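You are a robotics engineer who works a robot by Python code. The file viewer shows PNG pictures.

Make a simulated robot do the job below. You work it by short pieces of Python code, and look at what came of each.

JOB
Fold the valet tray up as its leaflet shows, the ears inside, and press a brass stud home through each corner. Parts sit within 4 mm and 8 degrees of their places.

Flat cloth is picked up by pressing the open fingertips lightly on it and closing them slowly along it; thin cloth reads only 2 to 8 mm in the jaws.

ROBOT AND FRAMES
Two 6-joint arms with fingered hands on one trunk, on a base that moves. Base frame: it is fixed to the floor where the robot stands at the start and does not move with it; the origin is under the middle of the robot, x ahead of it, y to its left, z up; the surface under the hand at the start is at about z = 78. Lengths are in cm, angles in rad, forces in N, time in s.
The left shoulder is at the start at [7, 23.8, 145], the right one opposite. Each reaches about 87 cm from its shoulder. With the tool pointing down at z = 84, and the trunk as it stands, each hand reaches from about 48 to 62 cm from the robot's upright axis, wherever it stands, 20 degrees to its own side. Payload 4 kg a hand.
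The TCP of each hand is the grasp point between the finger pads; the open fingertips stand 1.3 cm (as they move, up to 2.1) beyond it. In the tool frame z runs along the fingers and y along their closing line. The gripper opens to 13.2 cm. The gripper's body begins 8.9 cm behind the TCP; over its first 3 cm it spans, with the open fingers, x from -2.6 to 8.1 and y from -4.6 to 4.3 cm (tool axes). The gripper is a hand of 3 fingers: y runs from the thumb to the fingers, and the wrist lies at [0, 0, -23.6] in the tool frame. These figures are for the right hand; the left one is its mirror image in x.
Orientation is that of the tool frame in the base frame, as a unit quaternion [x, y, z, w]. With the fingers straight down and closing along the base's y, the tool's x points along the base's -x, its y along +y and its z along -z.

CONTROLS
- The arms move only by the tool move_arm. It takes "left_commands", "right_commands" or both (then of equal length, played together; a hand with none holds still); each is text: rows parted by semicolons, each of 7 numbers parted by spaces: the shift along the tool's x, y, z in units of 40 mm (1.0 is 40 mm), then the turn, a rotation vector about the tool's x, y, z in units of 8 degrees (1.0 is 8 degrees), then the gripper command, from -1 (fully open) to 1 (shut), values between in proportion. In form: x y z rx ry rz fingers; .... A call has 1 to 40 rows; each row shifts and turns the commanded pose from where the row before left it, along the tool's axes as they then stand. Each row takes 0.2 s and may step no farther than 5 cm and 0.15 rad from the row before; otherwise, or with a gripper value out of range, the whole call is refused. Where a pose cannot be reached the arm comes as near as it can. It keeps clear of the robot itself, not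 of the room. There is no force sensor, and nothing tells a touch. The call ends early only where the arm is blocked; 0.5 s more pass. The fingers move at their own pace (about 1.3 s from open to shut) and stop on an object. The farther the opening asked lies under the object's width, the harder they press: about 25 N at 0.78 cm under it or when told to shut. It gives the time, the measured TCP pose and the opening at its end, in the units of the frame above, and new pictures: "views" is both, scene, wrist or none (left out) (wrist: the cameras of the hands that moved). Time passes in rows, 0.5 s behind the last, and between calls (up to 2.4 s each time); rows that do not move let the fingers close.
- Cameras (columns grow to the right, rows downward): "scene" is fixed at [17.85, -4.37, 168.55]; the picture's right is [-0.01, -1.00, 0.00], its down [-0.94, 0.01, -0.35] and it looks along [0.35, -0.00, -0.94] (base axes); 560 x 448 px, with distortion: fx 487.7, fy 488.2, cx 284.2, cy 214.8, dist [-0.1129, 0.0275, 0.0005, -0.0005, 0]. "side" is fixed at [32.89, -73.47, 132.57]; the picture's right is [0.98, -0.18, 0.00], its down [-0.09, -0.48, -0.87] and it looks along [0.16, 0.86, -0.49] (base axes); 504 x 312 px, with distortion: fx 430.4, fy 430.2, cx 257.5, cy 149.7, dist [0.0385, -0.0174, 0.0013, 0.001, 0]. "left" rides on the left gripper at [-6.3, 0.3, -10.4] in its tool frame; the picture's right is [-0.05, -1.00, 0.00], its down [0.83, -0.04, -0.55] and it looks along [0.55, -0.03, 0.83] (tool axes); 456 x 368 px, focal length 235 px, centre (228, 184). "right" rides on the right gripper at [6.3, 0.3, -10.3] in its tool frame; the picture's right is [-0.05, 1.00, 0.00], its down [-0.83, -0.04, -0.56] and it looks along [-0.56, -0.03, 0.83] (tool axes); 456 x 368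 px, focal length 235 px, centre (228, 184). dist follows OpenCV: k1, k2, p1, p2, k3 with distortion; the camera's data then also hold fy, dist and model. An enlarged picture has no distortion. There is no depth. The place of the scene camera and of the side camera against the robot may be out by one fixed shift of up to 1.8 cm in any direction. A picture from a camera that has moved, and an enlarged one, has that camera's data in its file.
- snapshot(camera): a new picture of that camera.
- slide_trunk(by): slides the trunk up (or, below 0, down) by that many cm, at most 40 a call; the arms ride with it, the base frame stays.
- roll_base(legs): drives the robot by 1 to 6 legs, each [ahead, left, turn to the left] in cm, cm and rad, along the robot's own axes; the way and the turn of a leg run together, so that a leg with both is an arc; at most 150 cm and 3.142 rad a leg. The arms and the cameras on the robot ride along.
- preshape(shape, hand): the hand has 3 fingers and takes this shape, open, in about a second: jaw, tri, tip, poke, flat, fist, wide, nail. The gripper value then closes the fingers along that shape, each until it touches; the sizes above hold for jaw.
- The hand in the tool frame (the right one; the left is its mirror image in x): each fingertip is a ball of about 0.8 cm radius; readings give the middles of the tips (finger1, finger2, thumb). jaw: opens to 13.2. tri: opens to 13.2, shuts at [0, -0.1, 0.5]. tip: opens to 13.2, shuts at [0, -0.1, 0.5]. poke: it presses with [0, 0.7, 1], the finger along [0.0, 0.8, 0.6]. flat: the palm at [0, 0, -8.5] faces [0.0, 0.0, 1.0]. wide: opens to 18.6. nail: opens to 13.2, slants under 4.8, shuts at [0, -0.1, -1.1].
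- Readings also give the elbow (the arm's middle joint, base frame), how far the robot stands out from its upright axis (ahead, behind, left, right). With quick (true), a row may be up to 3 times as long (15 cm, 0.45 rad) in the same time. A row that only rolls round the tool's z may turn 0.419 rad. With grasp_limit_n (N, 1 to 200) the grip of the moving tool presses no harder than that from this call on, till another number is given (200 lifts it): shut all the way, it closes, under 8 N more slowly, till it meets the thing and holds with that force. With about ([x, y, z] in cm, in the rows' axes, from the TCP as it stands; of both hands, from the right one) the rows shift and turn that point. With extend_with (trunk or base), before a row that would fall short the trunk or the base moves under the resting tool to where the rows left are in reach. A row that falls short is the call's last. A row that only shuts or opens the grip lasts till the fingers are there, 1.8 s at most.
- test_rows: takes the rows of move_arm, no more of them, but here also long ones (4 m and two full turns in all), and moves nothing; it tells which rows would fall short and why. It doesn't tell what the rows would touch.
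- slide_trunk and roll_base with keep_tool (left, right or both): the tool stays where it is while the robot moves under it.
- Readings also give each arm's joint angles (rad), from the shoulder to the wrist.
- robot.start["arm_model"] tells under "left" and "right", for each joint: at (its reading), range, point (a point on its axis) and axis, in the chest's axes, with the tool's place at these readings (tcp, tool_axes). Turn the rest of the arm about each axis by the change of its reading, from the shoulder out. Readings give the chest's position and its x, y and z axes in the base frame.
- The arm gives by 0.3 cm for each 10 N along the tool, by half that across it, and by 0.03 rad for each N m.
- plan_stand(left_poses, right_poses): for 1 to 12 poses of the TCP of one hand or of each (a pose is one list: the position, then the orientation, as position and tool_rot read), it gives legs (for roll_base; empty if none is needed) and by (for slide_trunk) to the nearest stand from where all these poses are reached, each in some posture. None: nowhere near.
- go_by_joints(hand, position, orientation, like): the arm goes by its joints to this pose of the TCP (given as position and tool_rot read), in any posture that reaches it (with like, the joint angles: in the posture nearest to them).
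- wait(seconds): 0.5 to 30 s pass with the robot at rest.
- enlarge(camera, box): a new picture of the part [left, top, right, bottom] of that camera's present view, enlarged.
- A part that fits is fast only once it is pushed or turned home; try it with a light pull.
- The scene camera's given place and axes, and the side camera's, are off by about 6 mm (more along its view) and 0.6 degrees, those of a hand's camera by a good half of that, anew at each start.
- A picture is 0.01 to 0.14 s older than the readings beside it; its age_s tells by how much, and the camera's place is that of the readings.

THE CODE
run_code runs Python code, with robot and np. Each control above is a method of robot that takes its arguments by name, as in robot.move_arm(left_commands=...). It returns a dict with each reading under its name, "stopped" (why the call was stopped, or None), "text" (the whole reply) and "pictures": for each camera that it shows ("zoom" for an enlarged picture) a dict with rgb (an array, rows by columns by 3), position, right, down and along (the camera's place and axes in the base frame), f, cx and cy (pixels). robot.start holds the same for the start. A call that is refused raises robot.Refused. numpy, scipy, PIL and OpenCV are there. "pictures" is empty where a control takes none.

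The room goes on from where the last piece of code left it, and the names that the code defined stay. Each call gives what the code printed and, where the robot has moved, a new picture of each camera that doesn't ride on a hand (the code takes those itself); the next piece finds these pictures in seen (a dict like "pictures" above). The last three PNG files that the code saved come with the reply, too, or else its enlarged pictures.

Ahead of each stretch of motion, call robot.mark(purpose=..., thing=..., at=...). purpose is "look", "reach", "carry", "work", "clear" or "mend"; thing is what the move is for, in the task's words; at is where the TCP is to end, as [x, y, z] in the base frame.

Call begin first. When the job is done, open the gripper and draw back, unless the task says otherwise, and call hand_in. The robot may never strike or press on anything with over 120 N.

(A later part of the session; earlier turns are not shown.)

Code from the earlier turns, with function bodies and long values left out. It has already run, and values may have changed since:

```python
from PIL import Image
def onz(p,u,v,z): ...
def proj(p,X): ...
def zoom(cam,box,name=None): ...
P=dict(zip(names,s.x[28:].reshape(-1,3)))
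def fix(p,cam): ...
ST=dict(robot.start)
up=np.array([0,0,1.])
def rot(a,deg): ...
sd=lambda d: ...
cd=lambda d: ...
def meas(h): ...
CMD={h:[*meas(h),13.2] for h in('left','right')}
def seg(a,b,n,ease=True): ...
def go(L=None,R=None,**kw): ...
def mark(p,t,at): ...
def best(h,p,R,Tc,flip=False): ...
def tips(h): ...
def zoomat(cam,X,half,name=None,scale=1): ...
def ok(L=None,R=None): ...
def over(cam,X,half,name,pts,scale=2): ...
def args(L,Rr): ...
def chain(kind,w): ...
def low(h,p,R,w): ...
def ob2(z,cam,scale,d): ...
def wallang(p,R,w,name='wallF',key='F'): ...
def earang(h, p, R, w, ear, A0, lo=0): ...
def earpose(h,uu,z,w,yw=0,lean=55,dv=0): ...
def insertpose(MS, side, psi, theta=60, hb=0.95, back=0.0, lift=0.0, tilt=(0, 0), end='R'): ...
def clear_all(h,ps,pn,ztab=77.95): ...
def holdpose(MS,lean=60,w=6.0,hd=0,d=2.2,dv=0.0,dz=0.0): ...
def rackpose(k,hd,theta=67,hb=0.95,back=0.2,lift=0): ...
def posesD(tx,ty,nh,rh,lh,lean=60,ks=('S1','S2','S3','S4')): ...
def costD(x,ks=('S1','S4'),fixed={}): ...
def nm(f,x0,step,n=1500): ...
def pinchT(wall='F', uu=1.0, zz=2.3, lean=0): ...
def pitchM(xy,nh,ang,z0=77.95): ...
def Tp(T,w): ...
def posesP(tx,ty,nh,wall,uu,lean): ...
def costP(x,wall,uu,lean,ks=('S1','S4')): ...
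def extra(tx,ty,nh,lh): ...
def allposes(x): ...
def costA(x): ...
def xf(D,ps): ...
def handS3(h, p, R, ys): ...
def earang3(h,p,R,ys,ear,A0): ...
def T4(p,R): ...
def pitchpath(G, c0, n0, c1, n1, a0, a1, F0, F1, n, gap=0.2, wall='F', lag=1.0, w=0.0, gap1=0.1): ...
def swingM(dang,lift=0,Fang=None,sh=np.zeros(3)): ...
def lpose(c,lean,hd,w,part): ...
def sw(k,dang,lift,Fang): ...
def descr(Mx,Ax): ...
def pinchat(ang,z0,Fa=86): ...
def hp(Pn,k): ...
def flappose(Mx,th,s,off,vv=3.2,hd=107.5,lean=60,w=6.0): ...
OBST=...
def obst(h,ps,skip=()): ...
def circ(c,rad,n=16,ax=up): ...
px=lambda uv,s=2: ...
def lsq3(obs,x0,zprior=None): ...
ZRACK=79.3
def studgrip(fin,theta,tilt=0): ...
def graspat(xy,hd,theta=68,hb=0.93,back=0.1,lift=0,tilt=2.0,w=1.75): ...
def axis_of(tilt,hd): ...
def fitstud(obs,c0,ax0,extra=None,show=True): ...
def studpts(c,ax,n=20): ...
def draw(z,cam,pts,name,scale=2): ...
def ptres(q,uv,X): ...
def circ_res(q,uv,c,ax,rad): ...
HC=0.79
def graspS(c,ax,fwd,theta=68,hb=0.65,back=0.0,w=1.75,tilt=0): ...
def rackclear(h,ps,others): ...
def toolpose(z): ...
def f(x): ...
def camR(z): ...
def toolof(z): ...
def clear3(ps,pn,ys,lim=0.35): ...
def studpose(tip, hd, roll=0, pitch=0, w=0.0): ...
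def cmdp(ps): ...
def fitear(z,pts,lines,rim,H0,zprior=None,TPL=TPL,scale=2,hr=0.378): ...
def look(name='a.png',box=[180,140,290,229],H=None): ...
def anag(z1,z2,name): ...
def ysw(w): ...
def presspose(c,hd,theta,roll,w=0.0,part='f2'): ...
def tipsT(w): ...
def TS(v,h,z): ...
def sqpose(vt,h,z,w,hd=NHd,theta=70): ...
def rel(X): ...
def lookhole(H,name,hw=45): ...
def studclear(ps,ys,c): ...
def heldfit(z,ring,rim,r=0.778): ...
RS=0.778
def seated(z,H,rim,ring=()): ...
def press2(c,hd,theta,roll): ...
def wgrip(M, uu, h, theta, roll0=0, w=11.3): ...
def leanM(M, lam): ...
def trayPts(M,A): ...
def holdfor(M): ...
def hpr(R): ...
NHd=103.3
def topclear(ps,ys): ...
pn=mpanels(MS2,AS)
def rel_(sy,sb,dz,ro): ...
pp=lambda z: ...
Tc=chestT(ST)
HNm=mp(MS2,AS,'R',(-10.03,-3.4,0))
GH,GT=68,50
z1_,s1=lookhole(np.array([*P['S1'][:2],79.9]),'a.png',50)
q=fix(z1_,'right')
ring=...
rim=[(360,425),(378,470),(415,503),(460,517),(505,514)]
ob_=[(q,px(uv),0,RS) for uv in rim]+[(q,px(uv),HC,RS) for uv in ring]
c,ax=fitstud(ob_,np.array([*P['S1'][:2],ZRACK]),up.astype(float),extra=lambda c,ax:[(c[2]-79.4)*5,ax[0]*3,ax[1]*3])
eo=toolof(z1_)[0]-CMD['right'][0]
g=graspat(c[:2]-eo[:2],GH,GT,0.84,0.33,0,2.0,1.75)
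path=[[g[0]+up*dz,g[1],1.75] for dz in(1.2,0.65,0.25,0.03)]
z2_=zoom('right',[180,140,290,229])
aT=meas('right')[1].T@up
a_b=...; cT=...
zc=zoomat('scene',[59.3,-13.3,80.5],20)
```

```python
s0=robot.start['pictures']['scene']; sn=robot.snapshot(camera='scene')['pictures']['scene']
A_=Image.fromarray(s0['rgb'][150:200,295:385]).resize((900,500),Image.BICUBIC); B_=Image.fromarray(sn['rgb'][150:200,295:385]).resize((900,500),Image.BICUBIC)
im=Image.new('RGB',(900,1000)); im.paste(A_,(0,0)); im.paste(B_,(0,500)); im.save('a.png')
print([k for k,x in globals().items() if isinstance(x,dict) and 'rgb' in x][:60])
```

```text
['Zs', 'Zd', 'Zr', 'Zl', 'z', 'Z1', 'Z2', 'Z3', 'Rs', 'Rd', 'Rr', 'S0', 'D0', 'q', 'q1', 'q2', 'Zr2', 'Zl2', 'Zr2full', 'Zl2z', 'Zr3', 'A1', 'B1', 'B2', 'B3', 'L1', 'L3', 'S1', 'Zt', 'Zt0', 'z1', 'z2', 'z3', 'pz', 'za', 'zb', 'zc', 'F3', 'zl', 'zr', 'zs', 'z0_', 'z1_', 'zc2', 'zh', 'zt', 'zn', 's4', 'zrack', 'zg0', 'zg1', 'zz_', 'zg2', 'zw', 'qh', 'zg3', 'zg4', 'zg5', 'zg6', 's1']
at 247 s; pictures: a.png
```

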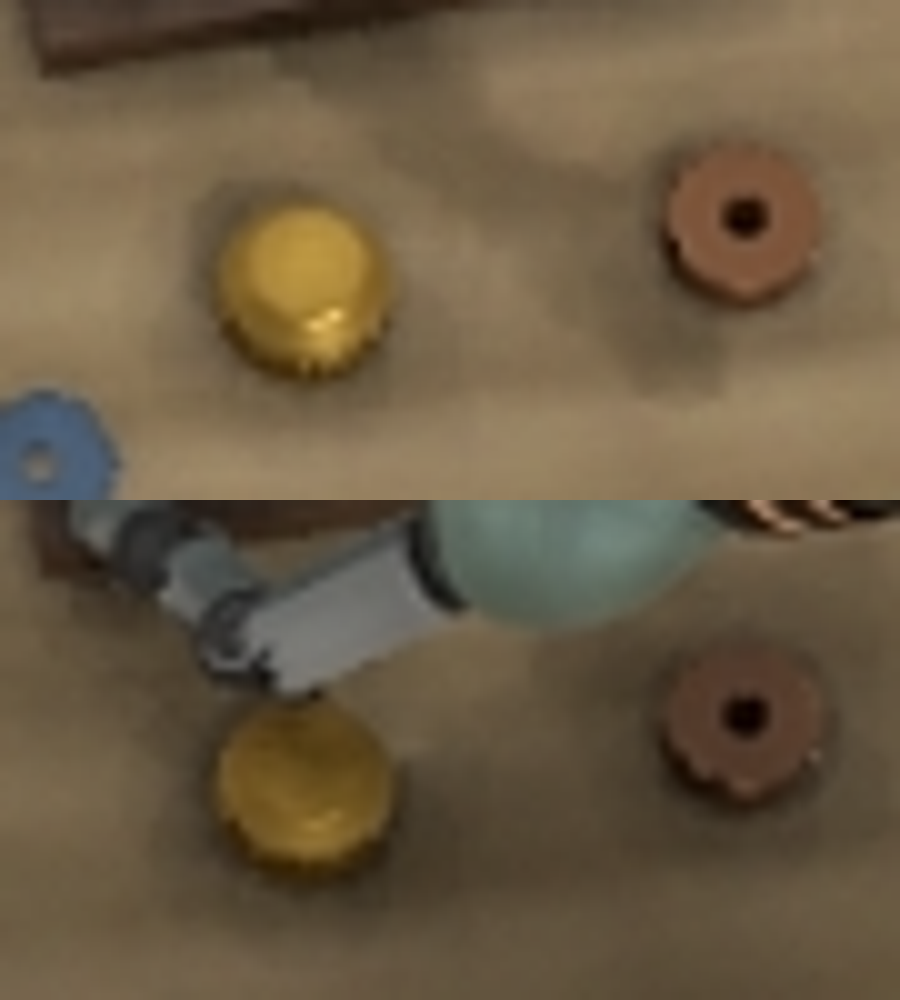

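```python
a=CMD['right']; fwG=np.array([cd(GH),sd(GH),0])
path=[[a[0]+fwG*0.05,a[1],0.0]]+[[a[0]+fwG*0.05+up*dz,a[1],0.0] for dz in(0.25,0.55,1.05,1.7)]
mark('carry','brass stud',studpose(HNm,NHd+43)[0])
r=go(None,path,views='none',grasp_limit_n=5); print(tips('right')[:,2]-ZRACK)
z3_=zoom('right',[180,140,290,229]); Image.fromarray(np.clip(z3_['rgb']*1.2,0,255).astype(np.uint8)).resize((912,736),Image.LANCZOS).save('a.png'); anag(z2_,z3_,'c.png')
```

```text
t 249.0 stopped None
  left [42.8, 5.27, 90.8] [0.857, 0.115, 0.067, 0.498] w 5.97 [[-1.17, 3.82, 0.55], [1.19, 3.84, 0.51], [0.04, -3.98, 0.32]] [0.874, -0.271, 0.0, 0.52, 0.874, -1.548, -1.742]
  right [65.92, -10.09, 82.43] [0.652, 0.631, 0.385, -0.17] w 0.12 [[1.21, 0.61, 0.51], [-1.22, 0.65, 0.54], [-0.03, -0.85, 0.29]] [0.489, 0.466, 0.0, 0.913, 1.203, -0.99, 0.033]
  left meas-cmd [ 0.14 -0.23  0.37] [-0.31 -0.1  -0.2 ]
  right meas-cmd [ 0.19  0.17 -0.18] [-0.09  0.33 -0.15]
   ["right joints allow a turn about the tool's z of: [2.967, -2.967]", 'chest position: [-10.96, -14.96, 128.04]']
[3.83 2.08 2.7 ]
at 249 s; pictures: scene, side, a.png, c.png
```

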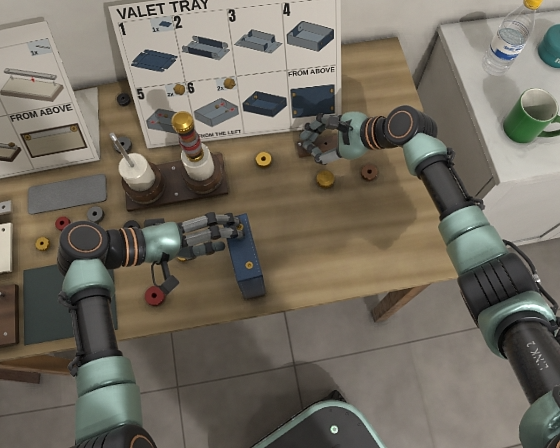

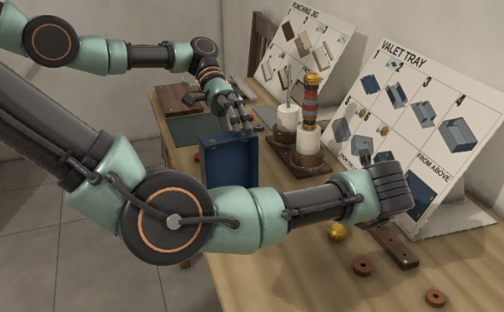

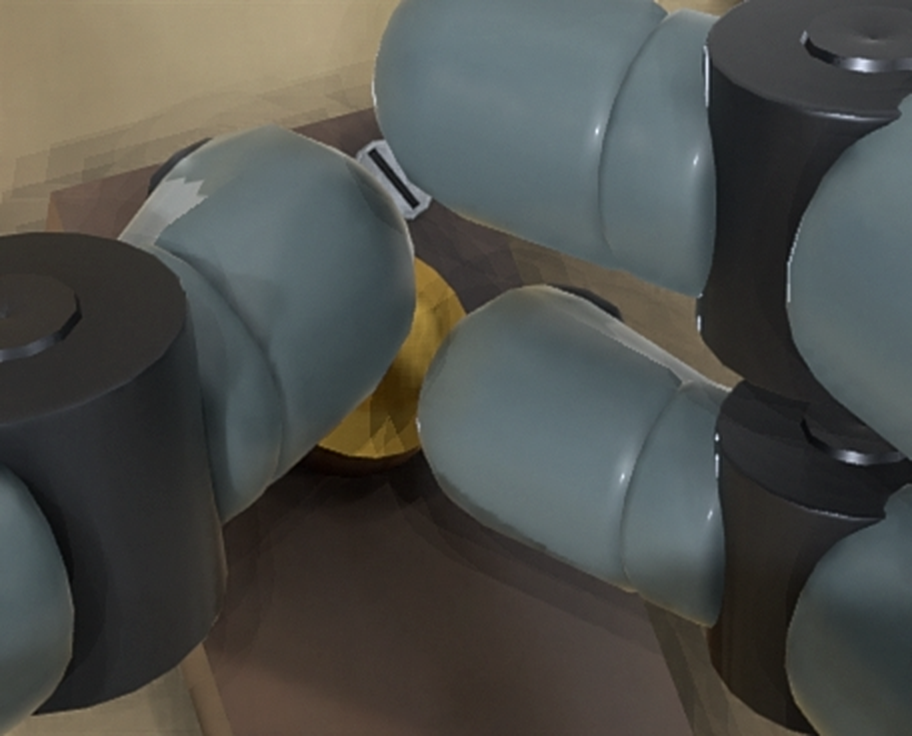

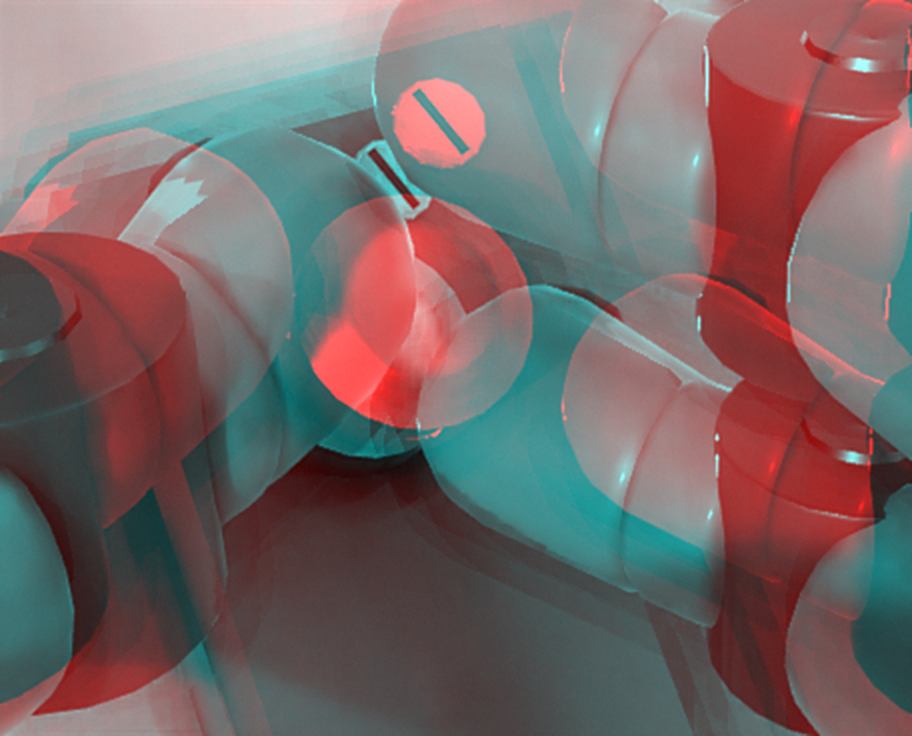

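```python
yh=g[1][:,1]*[1,1,0]; g2=[g[0]+fwG*0.17+yh*0.05,g[1],1.7]
path=[[g2[0]+up*dz,g[1],1.7] for dz in(1.7,1.55,1.0,0.5,0.2,0.06)]
assert ok(None,path)
mark('mend','brass stud',path[-1][0])
r=go(None,path,views='none',grasp_limit_n=9); print(tips('right')[:,2]-ZRACK)
z2_=zoom('right',[180,140,290,229]); Image.fromarray(np.clip(z2_['rgb']*1.2,0,255).astype(np.uint8)).resize((912,736),Image.LANCZOS).save('a.png'); print(toolof(z2_)[0]-CMD['right'][0])
```

```text
t 250.6 stopped None
  left [42.7, 5.19, 90.89] [0.857, 0.116, 0.067, 0.497] w 5.96 [[-1.17, 3.82, 0.55], [1.19, 3.84, 0.51], [0.04, -3.98, 0.32]] [0.878, -0.271, 0.0, 0.513, 0.874, -1.545, -1.742]
  right [65.94, -10.01, 81.06] [0.651, 0.63, 0.387, -0.172] w 1.75 [[1.15, 1.71, 0.4], [-1.15, 1.58, 0.62], [-0.08, -1.6, 0.32]] [0.518, 0.452, 0.0, 0.824, 1.23, -0.97, -0.04]
  left meas-cmd [ 0.04 -0.31  0.46] [-0.22 -0.03 -0.1 ]
  right meas-cmd [0.12 0.14 0.12] [ 0.26  0.3  -0.1 ]
   ["right joints allow a turn about the tool's z of: [2.967, -2.967]", 'chest position: [-11.25, -14.98, 128.01]']
[2.78 0.95 1.08]
[ 0.04 -0.04  0.32]
at 251 s; pictures: scene, side, a.png
```

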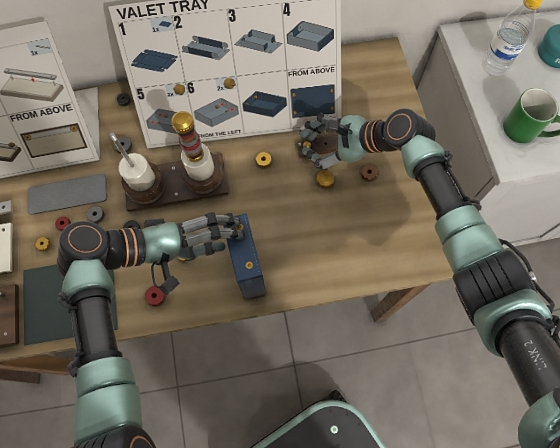

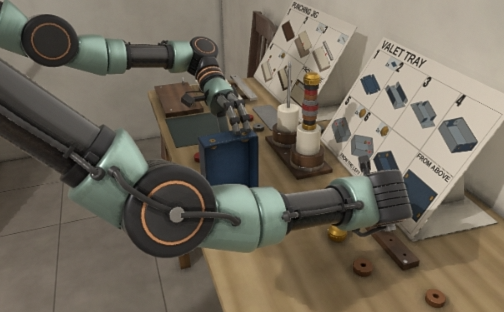

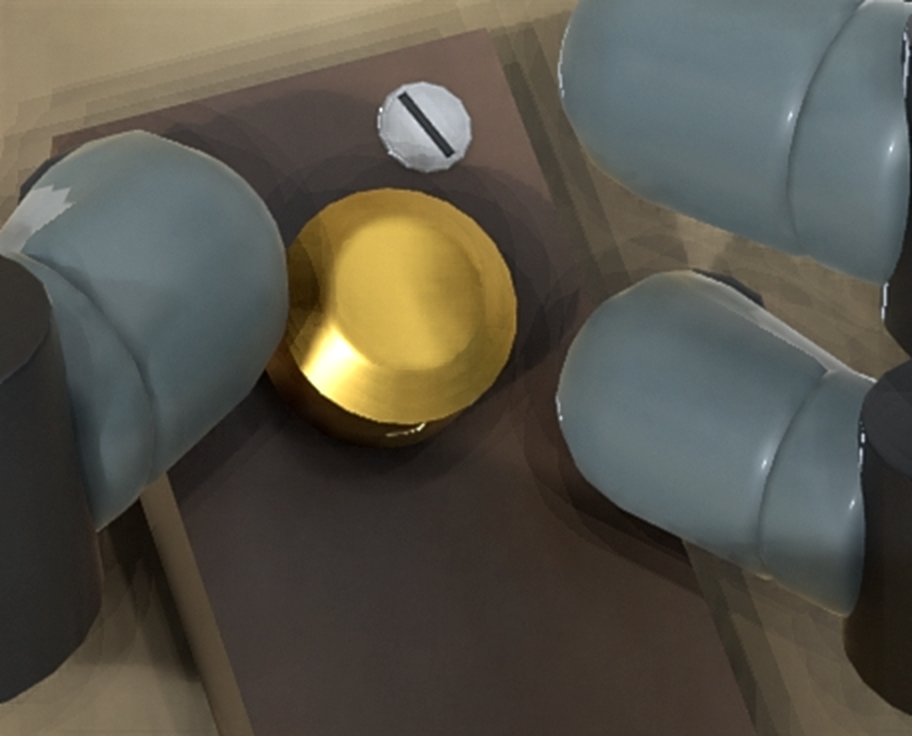

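```python
def pinchinfo(z,ring,rim):
    c_,a__=heldfit(z,ring,rim); R=meas('right')[1]
    print(c_,a__,[('h %.2f'%((b-c_)@aT),'fwd %.2f'%(-(R@(b-c_))@fwG)) for b in np.array([[-1.24,1.45,0.55],[0,-1.25,0.42]])]); return c_,a__
cT,a_b=pinchinfo(z2_,[(288,250),(312,215),(350,194),(395,188),(440,198),(480,225),(508,265),(517,310),(505,360),(475,398),(432,421),(385,423),(335,403),(298,365)],[(267,372),(288,408),(325,436),(370,447),(415,443)])
```

```text
stud [66.08 -9.86 79.59] tilt 1.2 hd -138.0 rms 0.005 max 0.008
[-0.99 -0.27  1.37] [ 0.71  0.25 -0.66] [('h 0.80', 'fwd 0.40'), ('h 1.07', 'fwd 0.34')]
at 251 s; pictures: none, as the robot has not moved
```

```python
a=CMD['right']; d=fwG*0.27-yh*0.03
path=[[a[0]+up*0.3+d*0.3,a[1],1.7],[a[0]+up*0.35+d,a[1],1.7],[a[0]+up*0.1+d,a[1],1.7],[a[0]+d,a[1],1.7],[a[0]+d,a[1],0.0],[a[0]+d+up*0.08,a[1],0.0]]
assert ok(None,path)
r=go(None,path,views='none',grasp_limit_n=8); print(tips('right')[:,2]-ZRACK)
z3_=zoom('right',[180,140,290,229]); Image.fromarray(np.clip(z3_['rgb']*1.2,0,255).astype(np.uint8)).resize((912,736),Image.LANCZOS).save('a.png'); print(toolof(z3_)[0]-CMD['right'][0])
```

```text
t 252.6 stopped None
  left [42.73, 5.21, 90.85] [0.857, 0.115, 0.068, 0.497] w 6.01 [[-1.17, 3.82, 0.55], [1.19, 3.84, 0.51], [0.04, -3.98, 0.32]] [0.876, -0.271, 0.0, 0.517, 0.874, -1.546, -1.742]
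  right [66.06, -9.96, 81.07] [0.651, 0.631, 0.385, -0.171] w 0.67 [[1.26, 0.4, 0.36], [-1.23, 1.23, 0.62], [-0.02, -1.36, 0.43]] [0.524, 0.449, 0.0, 0.82, 1.22, -0.969, -0.037]
  left meas-cmd [ 0.07 -0.29  0.42] [-0.2  -0.19 -0.14]
  right meas-cmd [ 0.17 -0.06  0.05] [-0.    0.36 -0.03]
   ["right joints allow a turn about the tool's z of: [2.967, -2.967]", 'chest position: [-11.02, -14.89, 128.04]']
[2.55 0.81 1.12]
[ 0.11 -0.09  0.12]
at 253 s; pictures: scene, side, a.png
```

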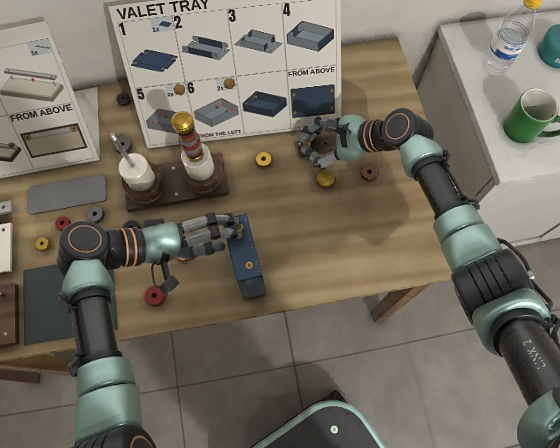

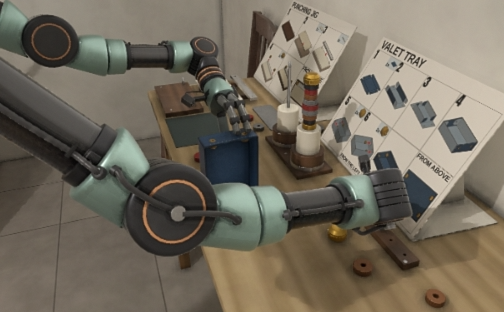

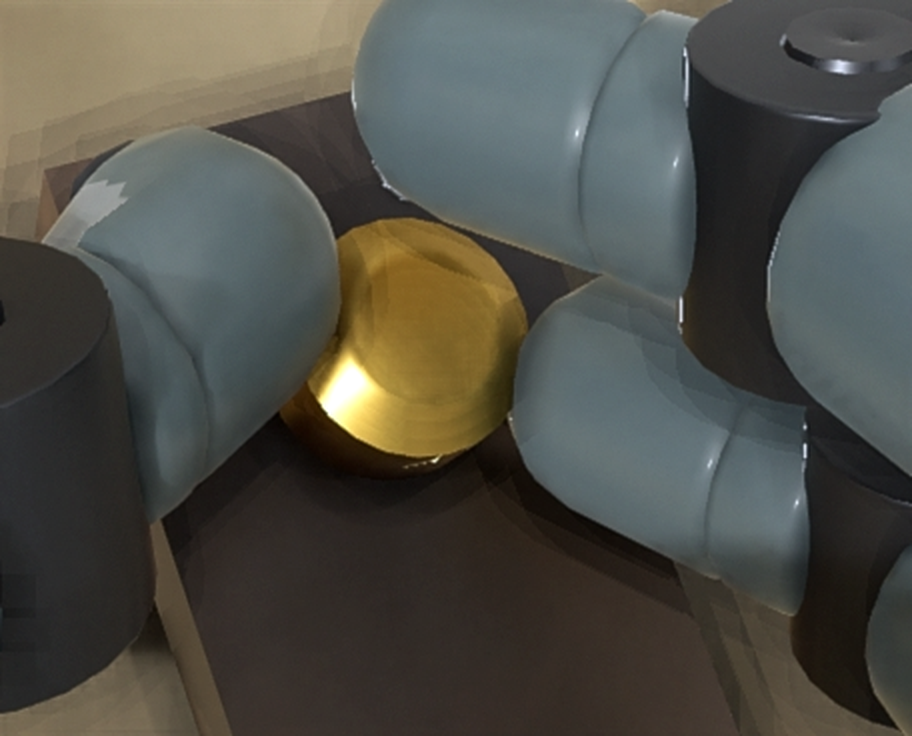

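```python
a=CMD['right']
path=[[a[0]+up*dz,a[1],0.0] for dz in(0.1,0.3,0.6,1.05,1.6)]
mark('carry','brass stud',studpose(HNm,NHd+43)[0])
r=go(None,path,views='none',grasp_limit_n=5); print(tips('right')[:,2]-ZRACK)
z4_=zoom('right',[180,140,290,229]); Image.fromarray(np.clip(z4_['rgb']*1.2,0,255).astype(np.uint8)).resize((912,736),Image.LANCZOS).save('a.png'); anag(z3_,z4_,'c.png')
```

```text
t 254.2 stopped None
  left [42.94, 5.01, 90.73] [0.857, 0.115, 0.067, 0.498] w 5.96 [[-1.16, 3.79, 0.61], [1.19, 3.84, 0.51], [0.04, -3.98, 0.32]] [0.874, -0.271, 0.0, 0.52, 0.874, -1.548, -1.742]
  right [66.04, -9.96, 82.44] [0.652, 0.631, 0.384, -0.169] w 0.01 [[1.22, 0.46, 0.47], [-1.23, 0.51, 0.53], [0.02, -0.82, 0.44]] [0.499, 0.463, 0.0, 0.901, 1.199, -0.99, 0.03]
  left meas-cmd [ 0.28 -0.49  0.3 ] [-0.31 -0.1  -0.2 ]
  right meas-cmd [ 0.15 -0.06 -0.18] [-0.24  0.33 -0.18]
   ["right joints allow a turn about the tool's z of: [2.967, -2.967]", 'chest position: [-10.96, -14.97, 128.05]']
[3.83 2.05 2.65]
at 254 s; pictures: scene, side, a.png, c.png
```

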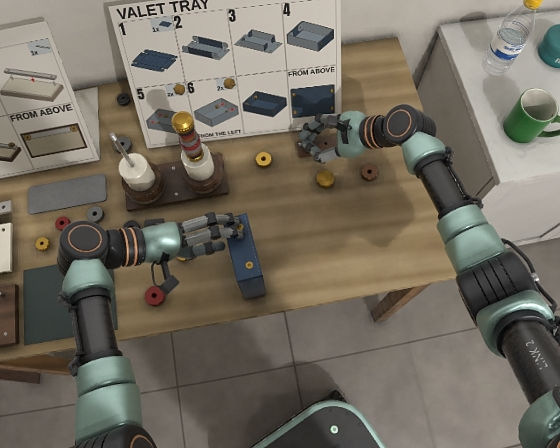

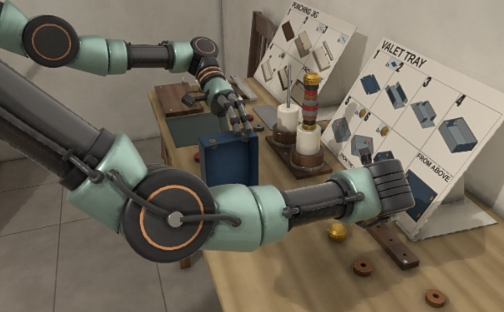

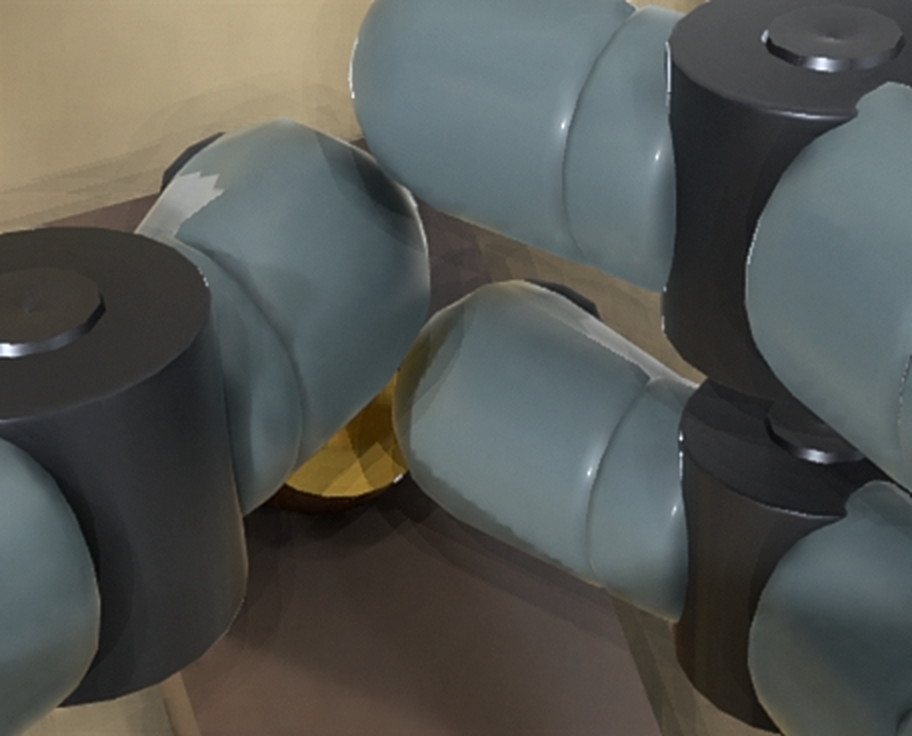

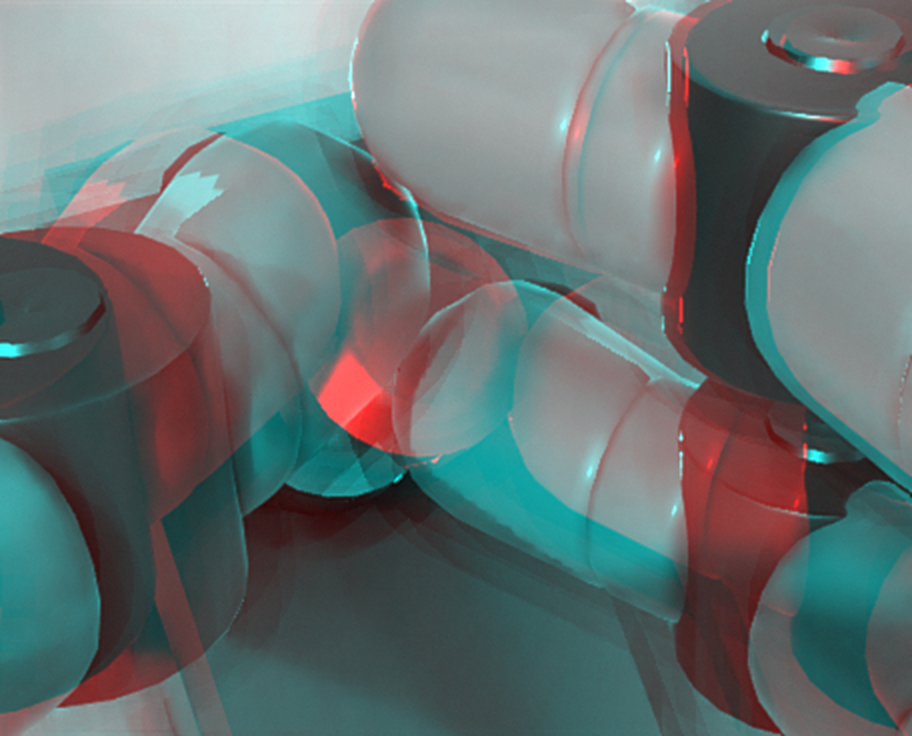

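```python
zc=zoomat('scene',[59.3,-13.3,80.5],20); qc=fix(zc,'scene'); capc=onz(qc,*px((440,440),1.6),80.55); print(capc,onz(qc,*px((436,466),1.6),80.0))
OBST[0]=('cap',tuple(capc[:2]),1.75,80.4)
Tb=np.array([0,-1.3,0.42]); Fb=np.array([-1.23,1.3,0.6])
for th in(50,54,57):
  for tl in(-2.5,-4):
    ps=graspat([66.15,-9.9],68,th,0.95,0.2,0,tl,1.55); R=ps[1]
    G,c=studgrip('f2',th,tl); Rh=rot(up,NHd+44); Rn=Rh@G; pi_=[HNm+up*(0.85+0.19)-Rh[:,0]*0.2-Rn@c,Rn,0]
    print(th,tl,'thumb-f2 shut %.2f open %.2f'%((R@(Tb-Fb))[2],(R@np.array([1.2,-3.3,-0.12]))[2]),[o for o in obst('right',ps,('S1','S2','S3','S4')) if o[2]=='cap'],{k:x for k,x in rackclear('right',[ps[0]-up*0.12,R,1.55],[]).items()},'N m %.2f'%best('right',pi_[0],pi_[1],Tc)[1],[x for x in clear3(pi_,pn,(0.6,1.35,-1.2),0.25) if x[2]!='table'][:6])
```

```text
[ 58.49 -13.27  80.55] [ 58.48 -13.27  80.  ]
50 -2.5 thumb-f2 shut 0.07 open -0.23 [(0.57, 't1', 'cap')] {'t0tip': -0.19, 't0': 0.13, 'tnail': -0.1} N m 0.16 [(-0.11, 'tnail', 'earRN'), (0.01, 'f2nail', 'earRN'), (0.02, 'tnail', 'wallN'), (0.12, 'tnail', 'endR'), (0.18, 't0tip', 'earRN'), (0.19, 'f1nail', 'wallN')]
50 -4 thumb-f2 shut -0.00 open -0.32 [(0.46, 't1', 'cap')] {'t0tip': -0.23, 't0': 0.08, 'tnail': -0.13} N m 0.17 [(-0.15, 'tnail', 'earRN'), (0.03, 'tnail', 'wallN'), (0.05, 'f2nail', 'earRN'), (0.08, 'tnail', 'endR'), (0.14, 't0tip', 'earRN'), (0.17, 'f1nail', 'wallN')]
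54 -2.5 thumb-f2 shut 0.07 open -0.23 [(0.28, 't1', 'cap')] {'t0tip': -0.19, 't0': 0.1, 'tnail': -0.14} N m 0.16 [(-0.07, 'tnail', 'earRN'), (0.01, 'tnail', 'wallN'), (0.04, 'f2nail', 'earRN'), (0.16, 'tnail', 'endR'), (0.18, 't0tip', 'earRN'), (0.24, 'f1nail', 'wallN')]
54 -4 thumb-f2 shut -0.00 open -0.33 [(0.17, 't1', 'cap')] {'t0tip': -0.24, 't0': 0.05, 'tnail': -0.17} N m 0.17 [(-0.11, 'tnail', 'earRN'), (0.01, 'tnail', 'wallN'), (0.09, 'f2nail', 'earRN'), (0.12, 'tnail', 'endR'), (0.14, 't0tip', 'earRN'), (0.21, 'f1nail', 'wallN')]
57 -2.5 thumb-f2 shut 0.07 open -0.24 [(0.07, 't1', 'cap')] {'t0tip': -0.19, 't0': 0.08, 'tnail': -0.17} N m 0.16 [(-0.05, 'tnail', 'earRN'), (-0.0, 'tnail', 'wallN'), (0.07, 'f2nail', 'earRN'), (0.18, 't0tip', 'earRN'), (0.18, 'tnail', 'endR'), (0.24, 't0tip', 'wallN')]
57 -4 thumb-f2 shut -0.00 open -0.33 [(-0.05, 't2', 'cap')] {'t0tip': -0.24, 't0': 0.03, 'tnail': -0.2} N m 0.17 [(-0.08, 'tnail', 'earRN'), (0.0, 'tnail', 'wallN'), (0.12, 'f2nail', 'earRN'), (0.15, 't0tip', 'earRN'), (0.15, 'tnail', 'endR'), (0.24, 't0tip', 'wallN')]
at 254 s; pictures: 971_zoom.png
```

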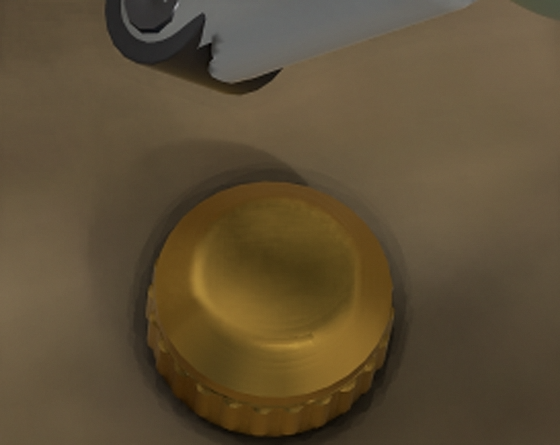

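```python
GH,GT,GTILT=73,50,-3.0; fwG=np.array([cd(GH),sd(GH),0]); Rg=graspat([0,0],GH,GT,0.9,0,0,GTILT)[1]
def gpose(xy,zthumb,fwd=0.2,w=1.55):
    # stud axis on the line from the shut thumb to the shut finger, fwd ahead of it; open thumb centre at zthumb
    mid=Tb+(Fb-Tb)*0.53; p=np.array([xy[0],xy[1],0])-fwG*fwd-Rg@mid; p[2]=zthumb-(Rg@np.array([0,-(w/2+0.9),0.38]))[2]; return [p,Rg,w]
g=gpose(np.array([66.15,-9.9])-[0.12,0],79.98); hov=[g[0]+up*1.6,Rg,1.55]; a=CMD['right']; print(a[0],g[0],obst('right',[g[0]+up*0.25,Rg,1.55],('S1','S2','S3','S4'))[:3],best('right',g[0],Rg,Tc)[1])
path=seg(a,hov,3)
assert ok(None,path)
mark('mend','brass stud',g[0])
r=go(None,path,views='none',grasp_limit_n=8)
z1_=zoom('right',[175,145,285,234]); print(toolof(z1_)[0]-CMD['right'][0]); draw(z1_,'right',studpts(np.array([66.15,-9.9,79.45]),up),'a.png')
```

```text
[65.89 -9.9  82.62] [ 65.61 -10.    80.81] [(0.06, 't0tip', 'rack'), (0.55, 't1', 'cap'), (0.99, 'tnail', 'table')] 0.5814287683439876
t 255.3 stopped None
  left [42.95, 4.99, 90.73] [0.857, 0.115, 0.067, 0.497] w 5.97 [[-1.23, 3.86, 0.54], [1.19, 3.84, 0.51], [0.04, -3.98, 0.32]] [0.874, -0.272, 0.0, 0.52, 0.873, -1.548, -1.742]
  right [65.82, -10.05, 82.29] [0.608, 0.673, 0.393, -0.15] w 1.56 [[1.22, 1.52, 0.58], [-1.22, 1.61, 0.53], [-0.01, -1.73, 0.31]] [0.497, 0.464, 0.0, 0.895, 1.211, -0.998, -0.112]
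  left meas-cmd [ 0.29 -0.51  0.3 ] [-0.21 -0.09 -0.2 ]
  right meas-cmd [ 0.21 -0.05 -0.12] [-0.36  0.22  0.11]
   ["right joints allow a turn about the tool's z of: [3.142, -2.793]", 'chest position: [-10.96, -14.99, 128.05]']
[ 0.18 -0.04 -0.04]
at 255 s; pictures: scene, side, a.png
```

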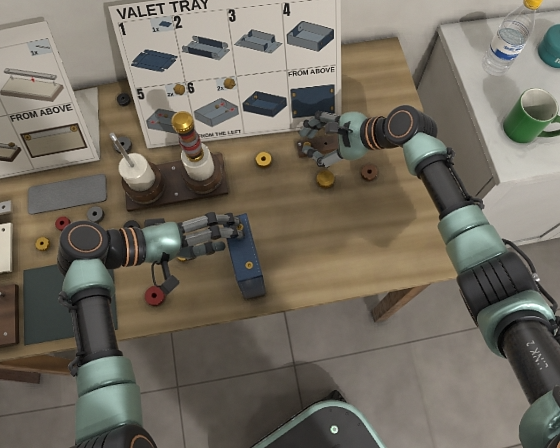

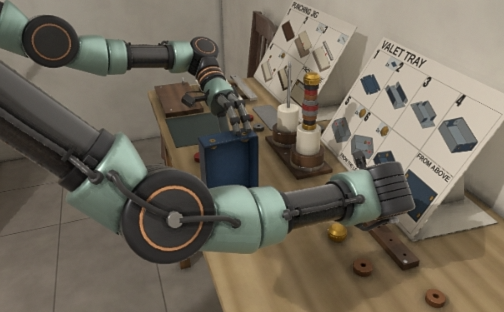

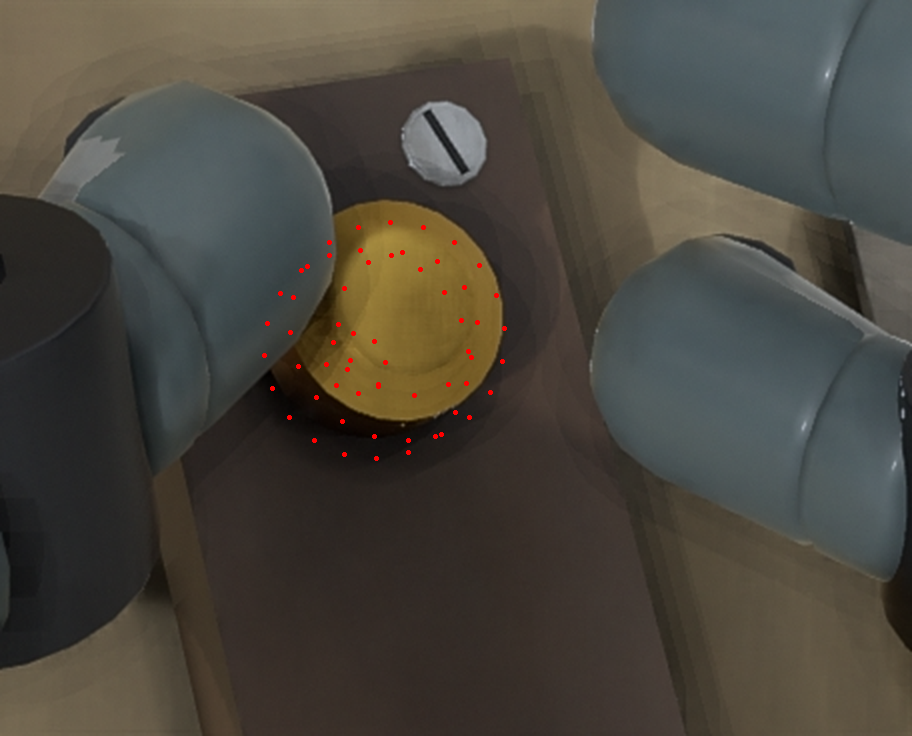

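```python
q=fix(z1_,'right')
ob_=[(q,px(uv),0,RS) for uv in[(272,365),(295,402),(330,428),(370,437),(410,432)]]+[(q,px(uv),HC,RS) for uv in[(335,213),(375,200),(420,205),(462,229),(492,268),(503,312),(495,358),(468,395),(428,417),(385,420),(340,402),(305,370)]]
c,ax=fitstud(ob_,np.array([66.15,-9.9,79.45]),up.astype(float))
c,ax=fitstud(ob_,np.array([66.15,-9.9,79.45]),up.astype(float),extra=lambda c,ax:[(c[2]-79.5)*5,ax[0]*3,ax[1]*3]); eo=toolof(z1_)[0]-CMD['right'][0]
g=gpose(c[:2]-eo[:2],79.98,0.17); print(g[0],CMD['right'][0])
path=[[g[0]+up*dz,Rg,1.55] for dz in(1.15,0.65,0.25,0.0)]
assert ok(None,path)
r=go(None,path,views='none'); print(tips('right')[:,2]-ZRACK)
z2_=zoom('right',[180,140,290,229]); Image.fromarray(np.clip(z2_['rgb']*1.2,0,255).astype(np.uint8)).resize((912,736),Image.LANCZOS).save('a.png'); print(toolof(z2_)[0]-CMD['right'][0])
```

```text
stud [66.16 -9.76 79.53] tilt 3.9 hd -169.2 rms 0.005 max 0.008
stud [66.13 -9.75 79.5 ] tilt 0.2 hd -142.4 rms 0.012 max 0.028
[65.55 -9.78 80.81] [ 65.61 -10.    82.41]
t 256.6 stopped None
  left [42.75, 5.16, 90.96] [0.857, 0.117, 0.068, 0.497] w 5.9 [[-1.19, 3.78, 0.66], [1.13, 3.86, 0.63], [0.04, -3.98, 0.32]] [0.878, -0.271, 0.0, 0.51, 0.874, -1.543, -1.744]
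  right [65.55, -9.73, 81.23] [0.608, 0.671, 0.396, -0.153] w 1.69 [[1.22, 1.52, 0.58], [-1.22, 1.61, 0.53], [-0.04, -1.42, 0.32]] [0.522, 0.449, 0.0, 0.819, 1.232, -0.981, -0.171]
  left meas-cmd [ 0.09 -0.34  0.53] [-0.21 -0.07  0.06]
  right meas-cmd [0.   0.05 0.42] [0.17 0.27 0.05]
   ["right joints allow a turn about the tool's z of: [3.142, -2.793]", 'chest position: [-11.22, -14.93, 128.0]']
[2.92 1.31 1.21]
[ 0.07 -0.03  0.61]
at 257 s; pictures: scene, side, a.png
```

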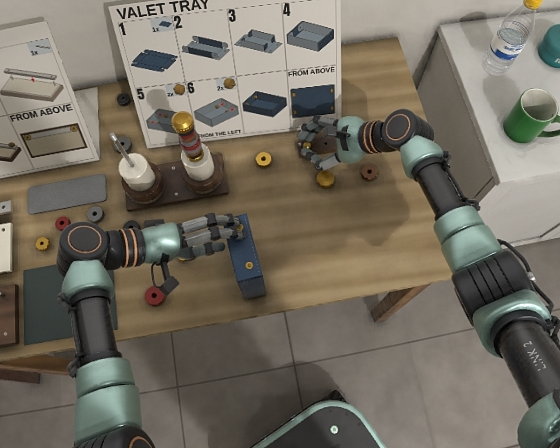

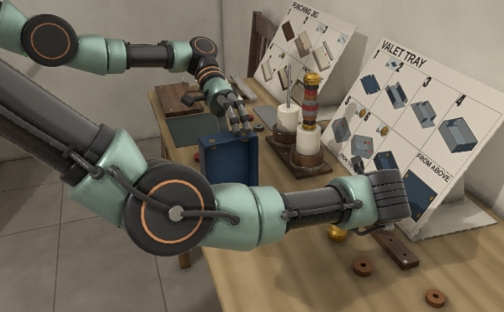

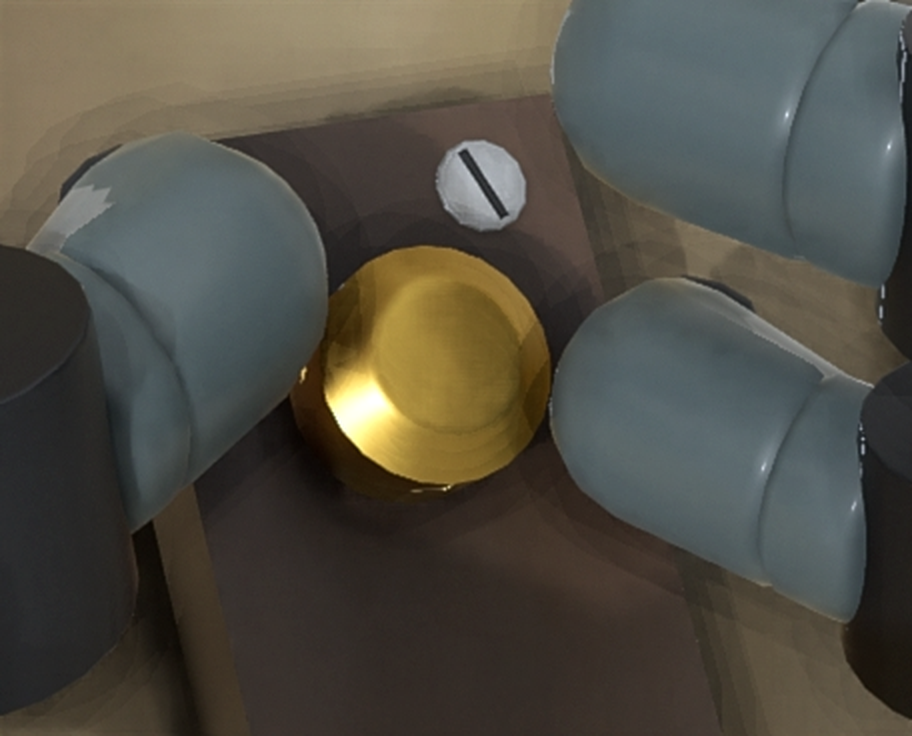

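```python
aT=meas('right')[1].T@up; a0=aT.copy()
cT,a_b=heldfit(z2_,[(330,312),(355,275),(395,250),(440,246),(487,263),(525,297),(548,345),(548,395),(527,442),(490,473),(445,484),(397,474),(355,447),(327,400)],[(291,400),(305,445),(337,480),(380,499),(425,501)])
for b in np.array(ST['right_fingertips'])[1:]: d=b-cT; print('h %.2f'%(d@aT),'r %.2f'%np.linalg.norm(d-aT*(d@aT)),'fwd %.2f'%(-(meas('right')[1]@d)@fwG))
print(cT,a_b,aT)
z=zoomat('scene',[63,-11,80.5],30,'a.png',1.8); z=zoomat('side',[63,-11,80.5],40,'b.png',2)
sL=robot.snapshot(camera='left')['pictures']['left']; Image.fromarray(sL['rgb']).resize((912,736),Image.LANCZOS).save('c.png'); print(proj(fix(sL,'left'),[65,-10,80]))
```

```text
stud [66.15 -9.86 79.66] tilt 1.3 hd -124.7 rms 0.006 max 0.011
h 1.13 r 1.48 fwd 0.08
h 1.03 r 1.79 fwd 0.21
[-1.35 -0.11  1.24] [ 0.68  0.34 -0.66] [ 0.69  0.35 -0.64]
[[218.28 187.65]]
at 257 s; pictures: a.png, b.png, c.png
```

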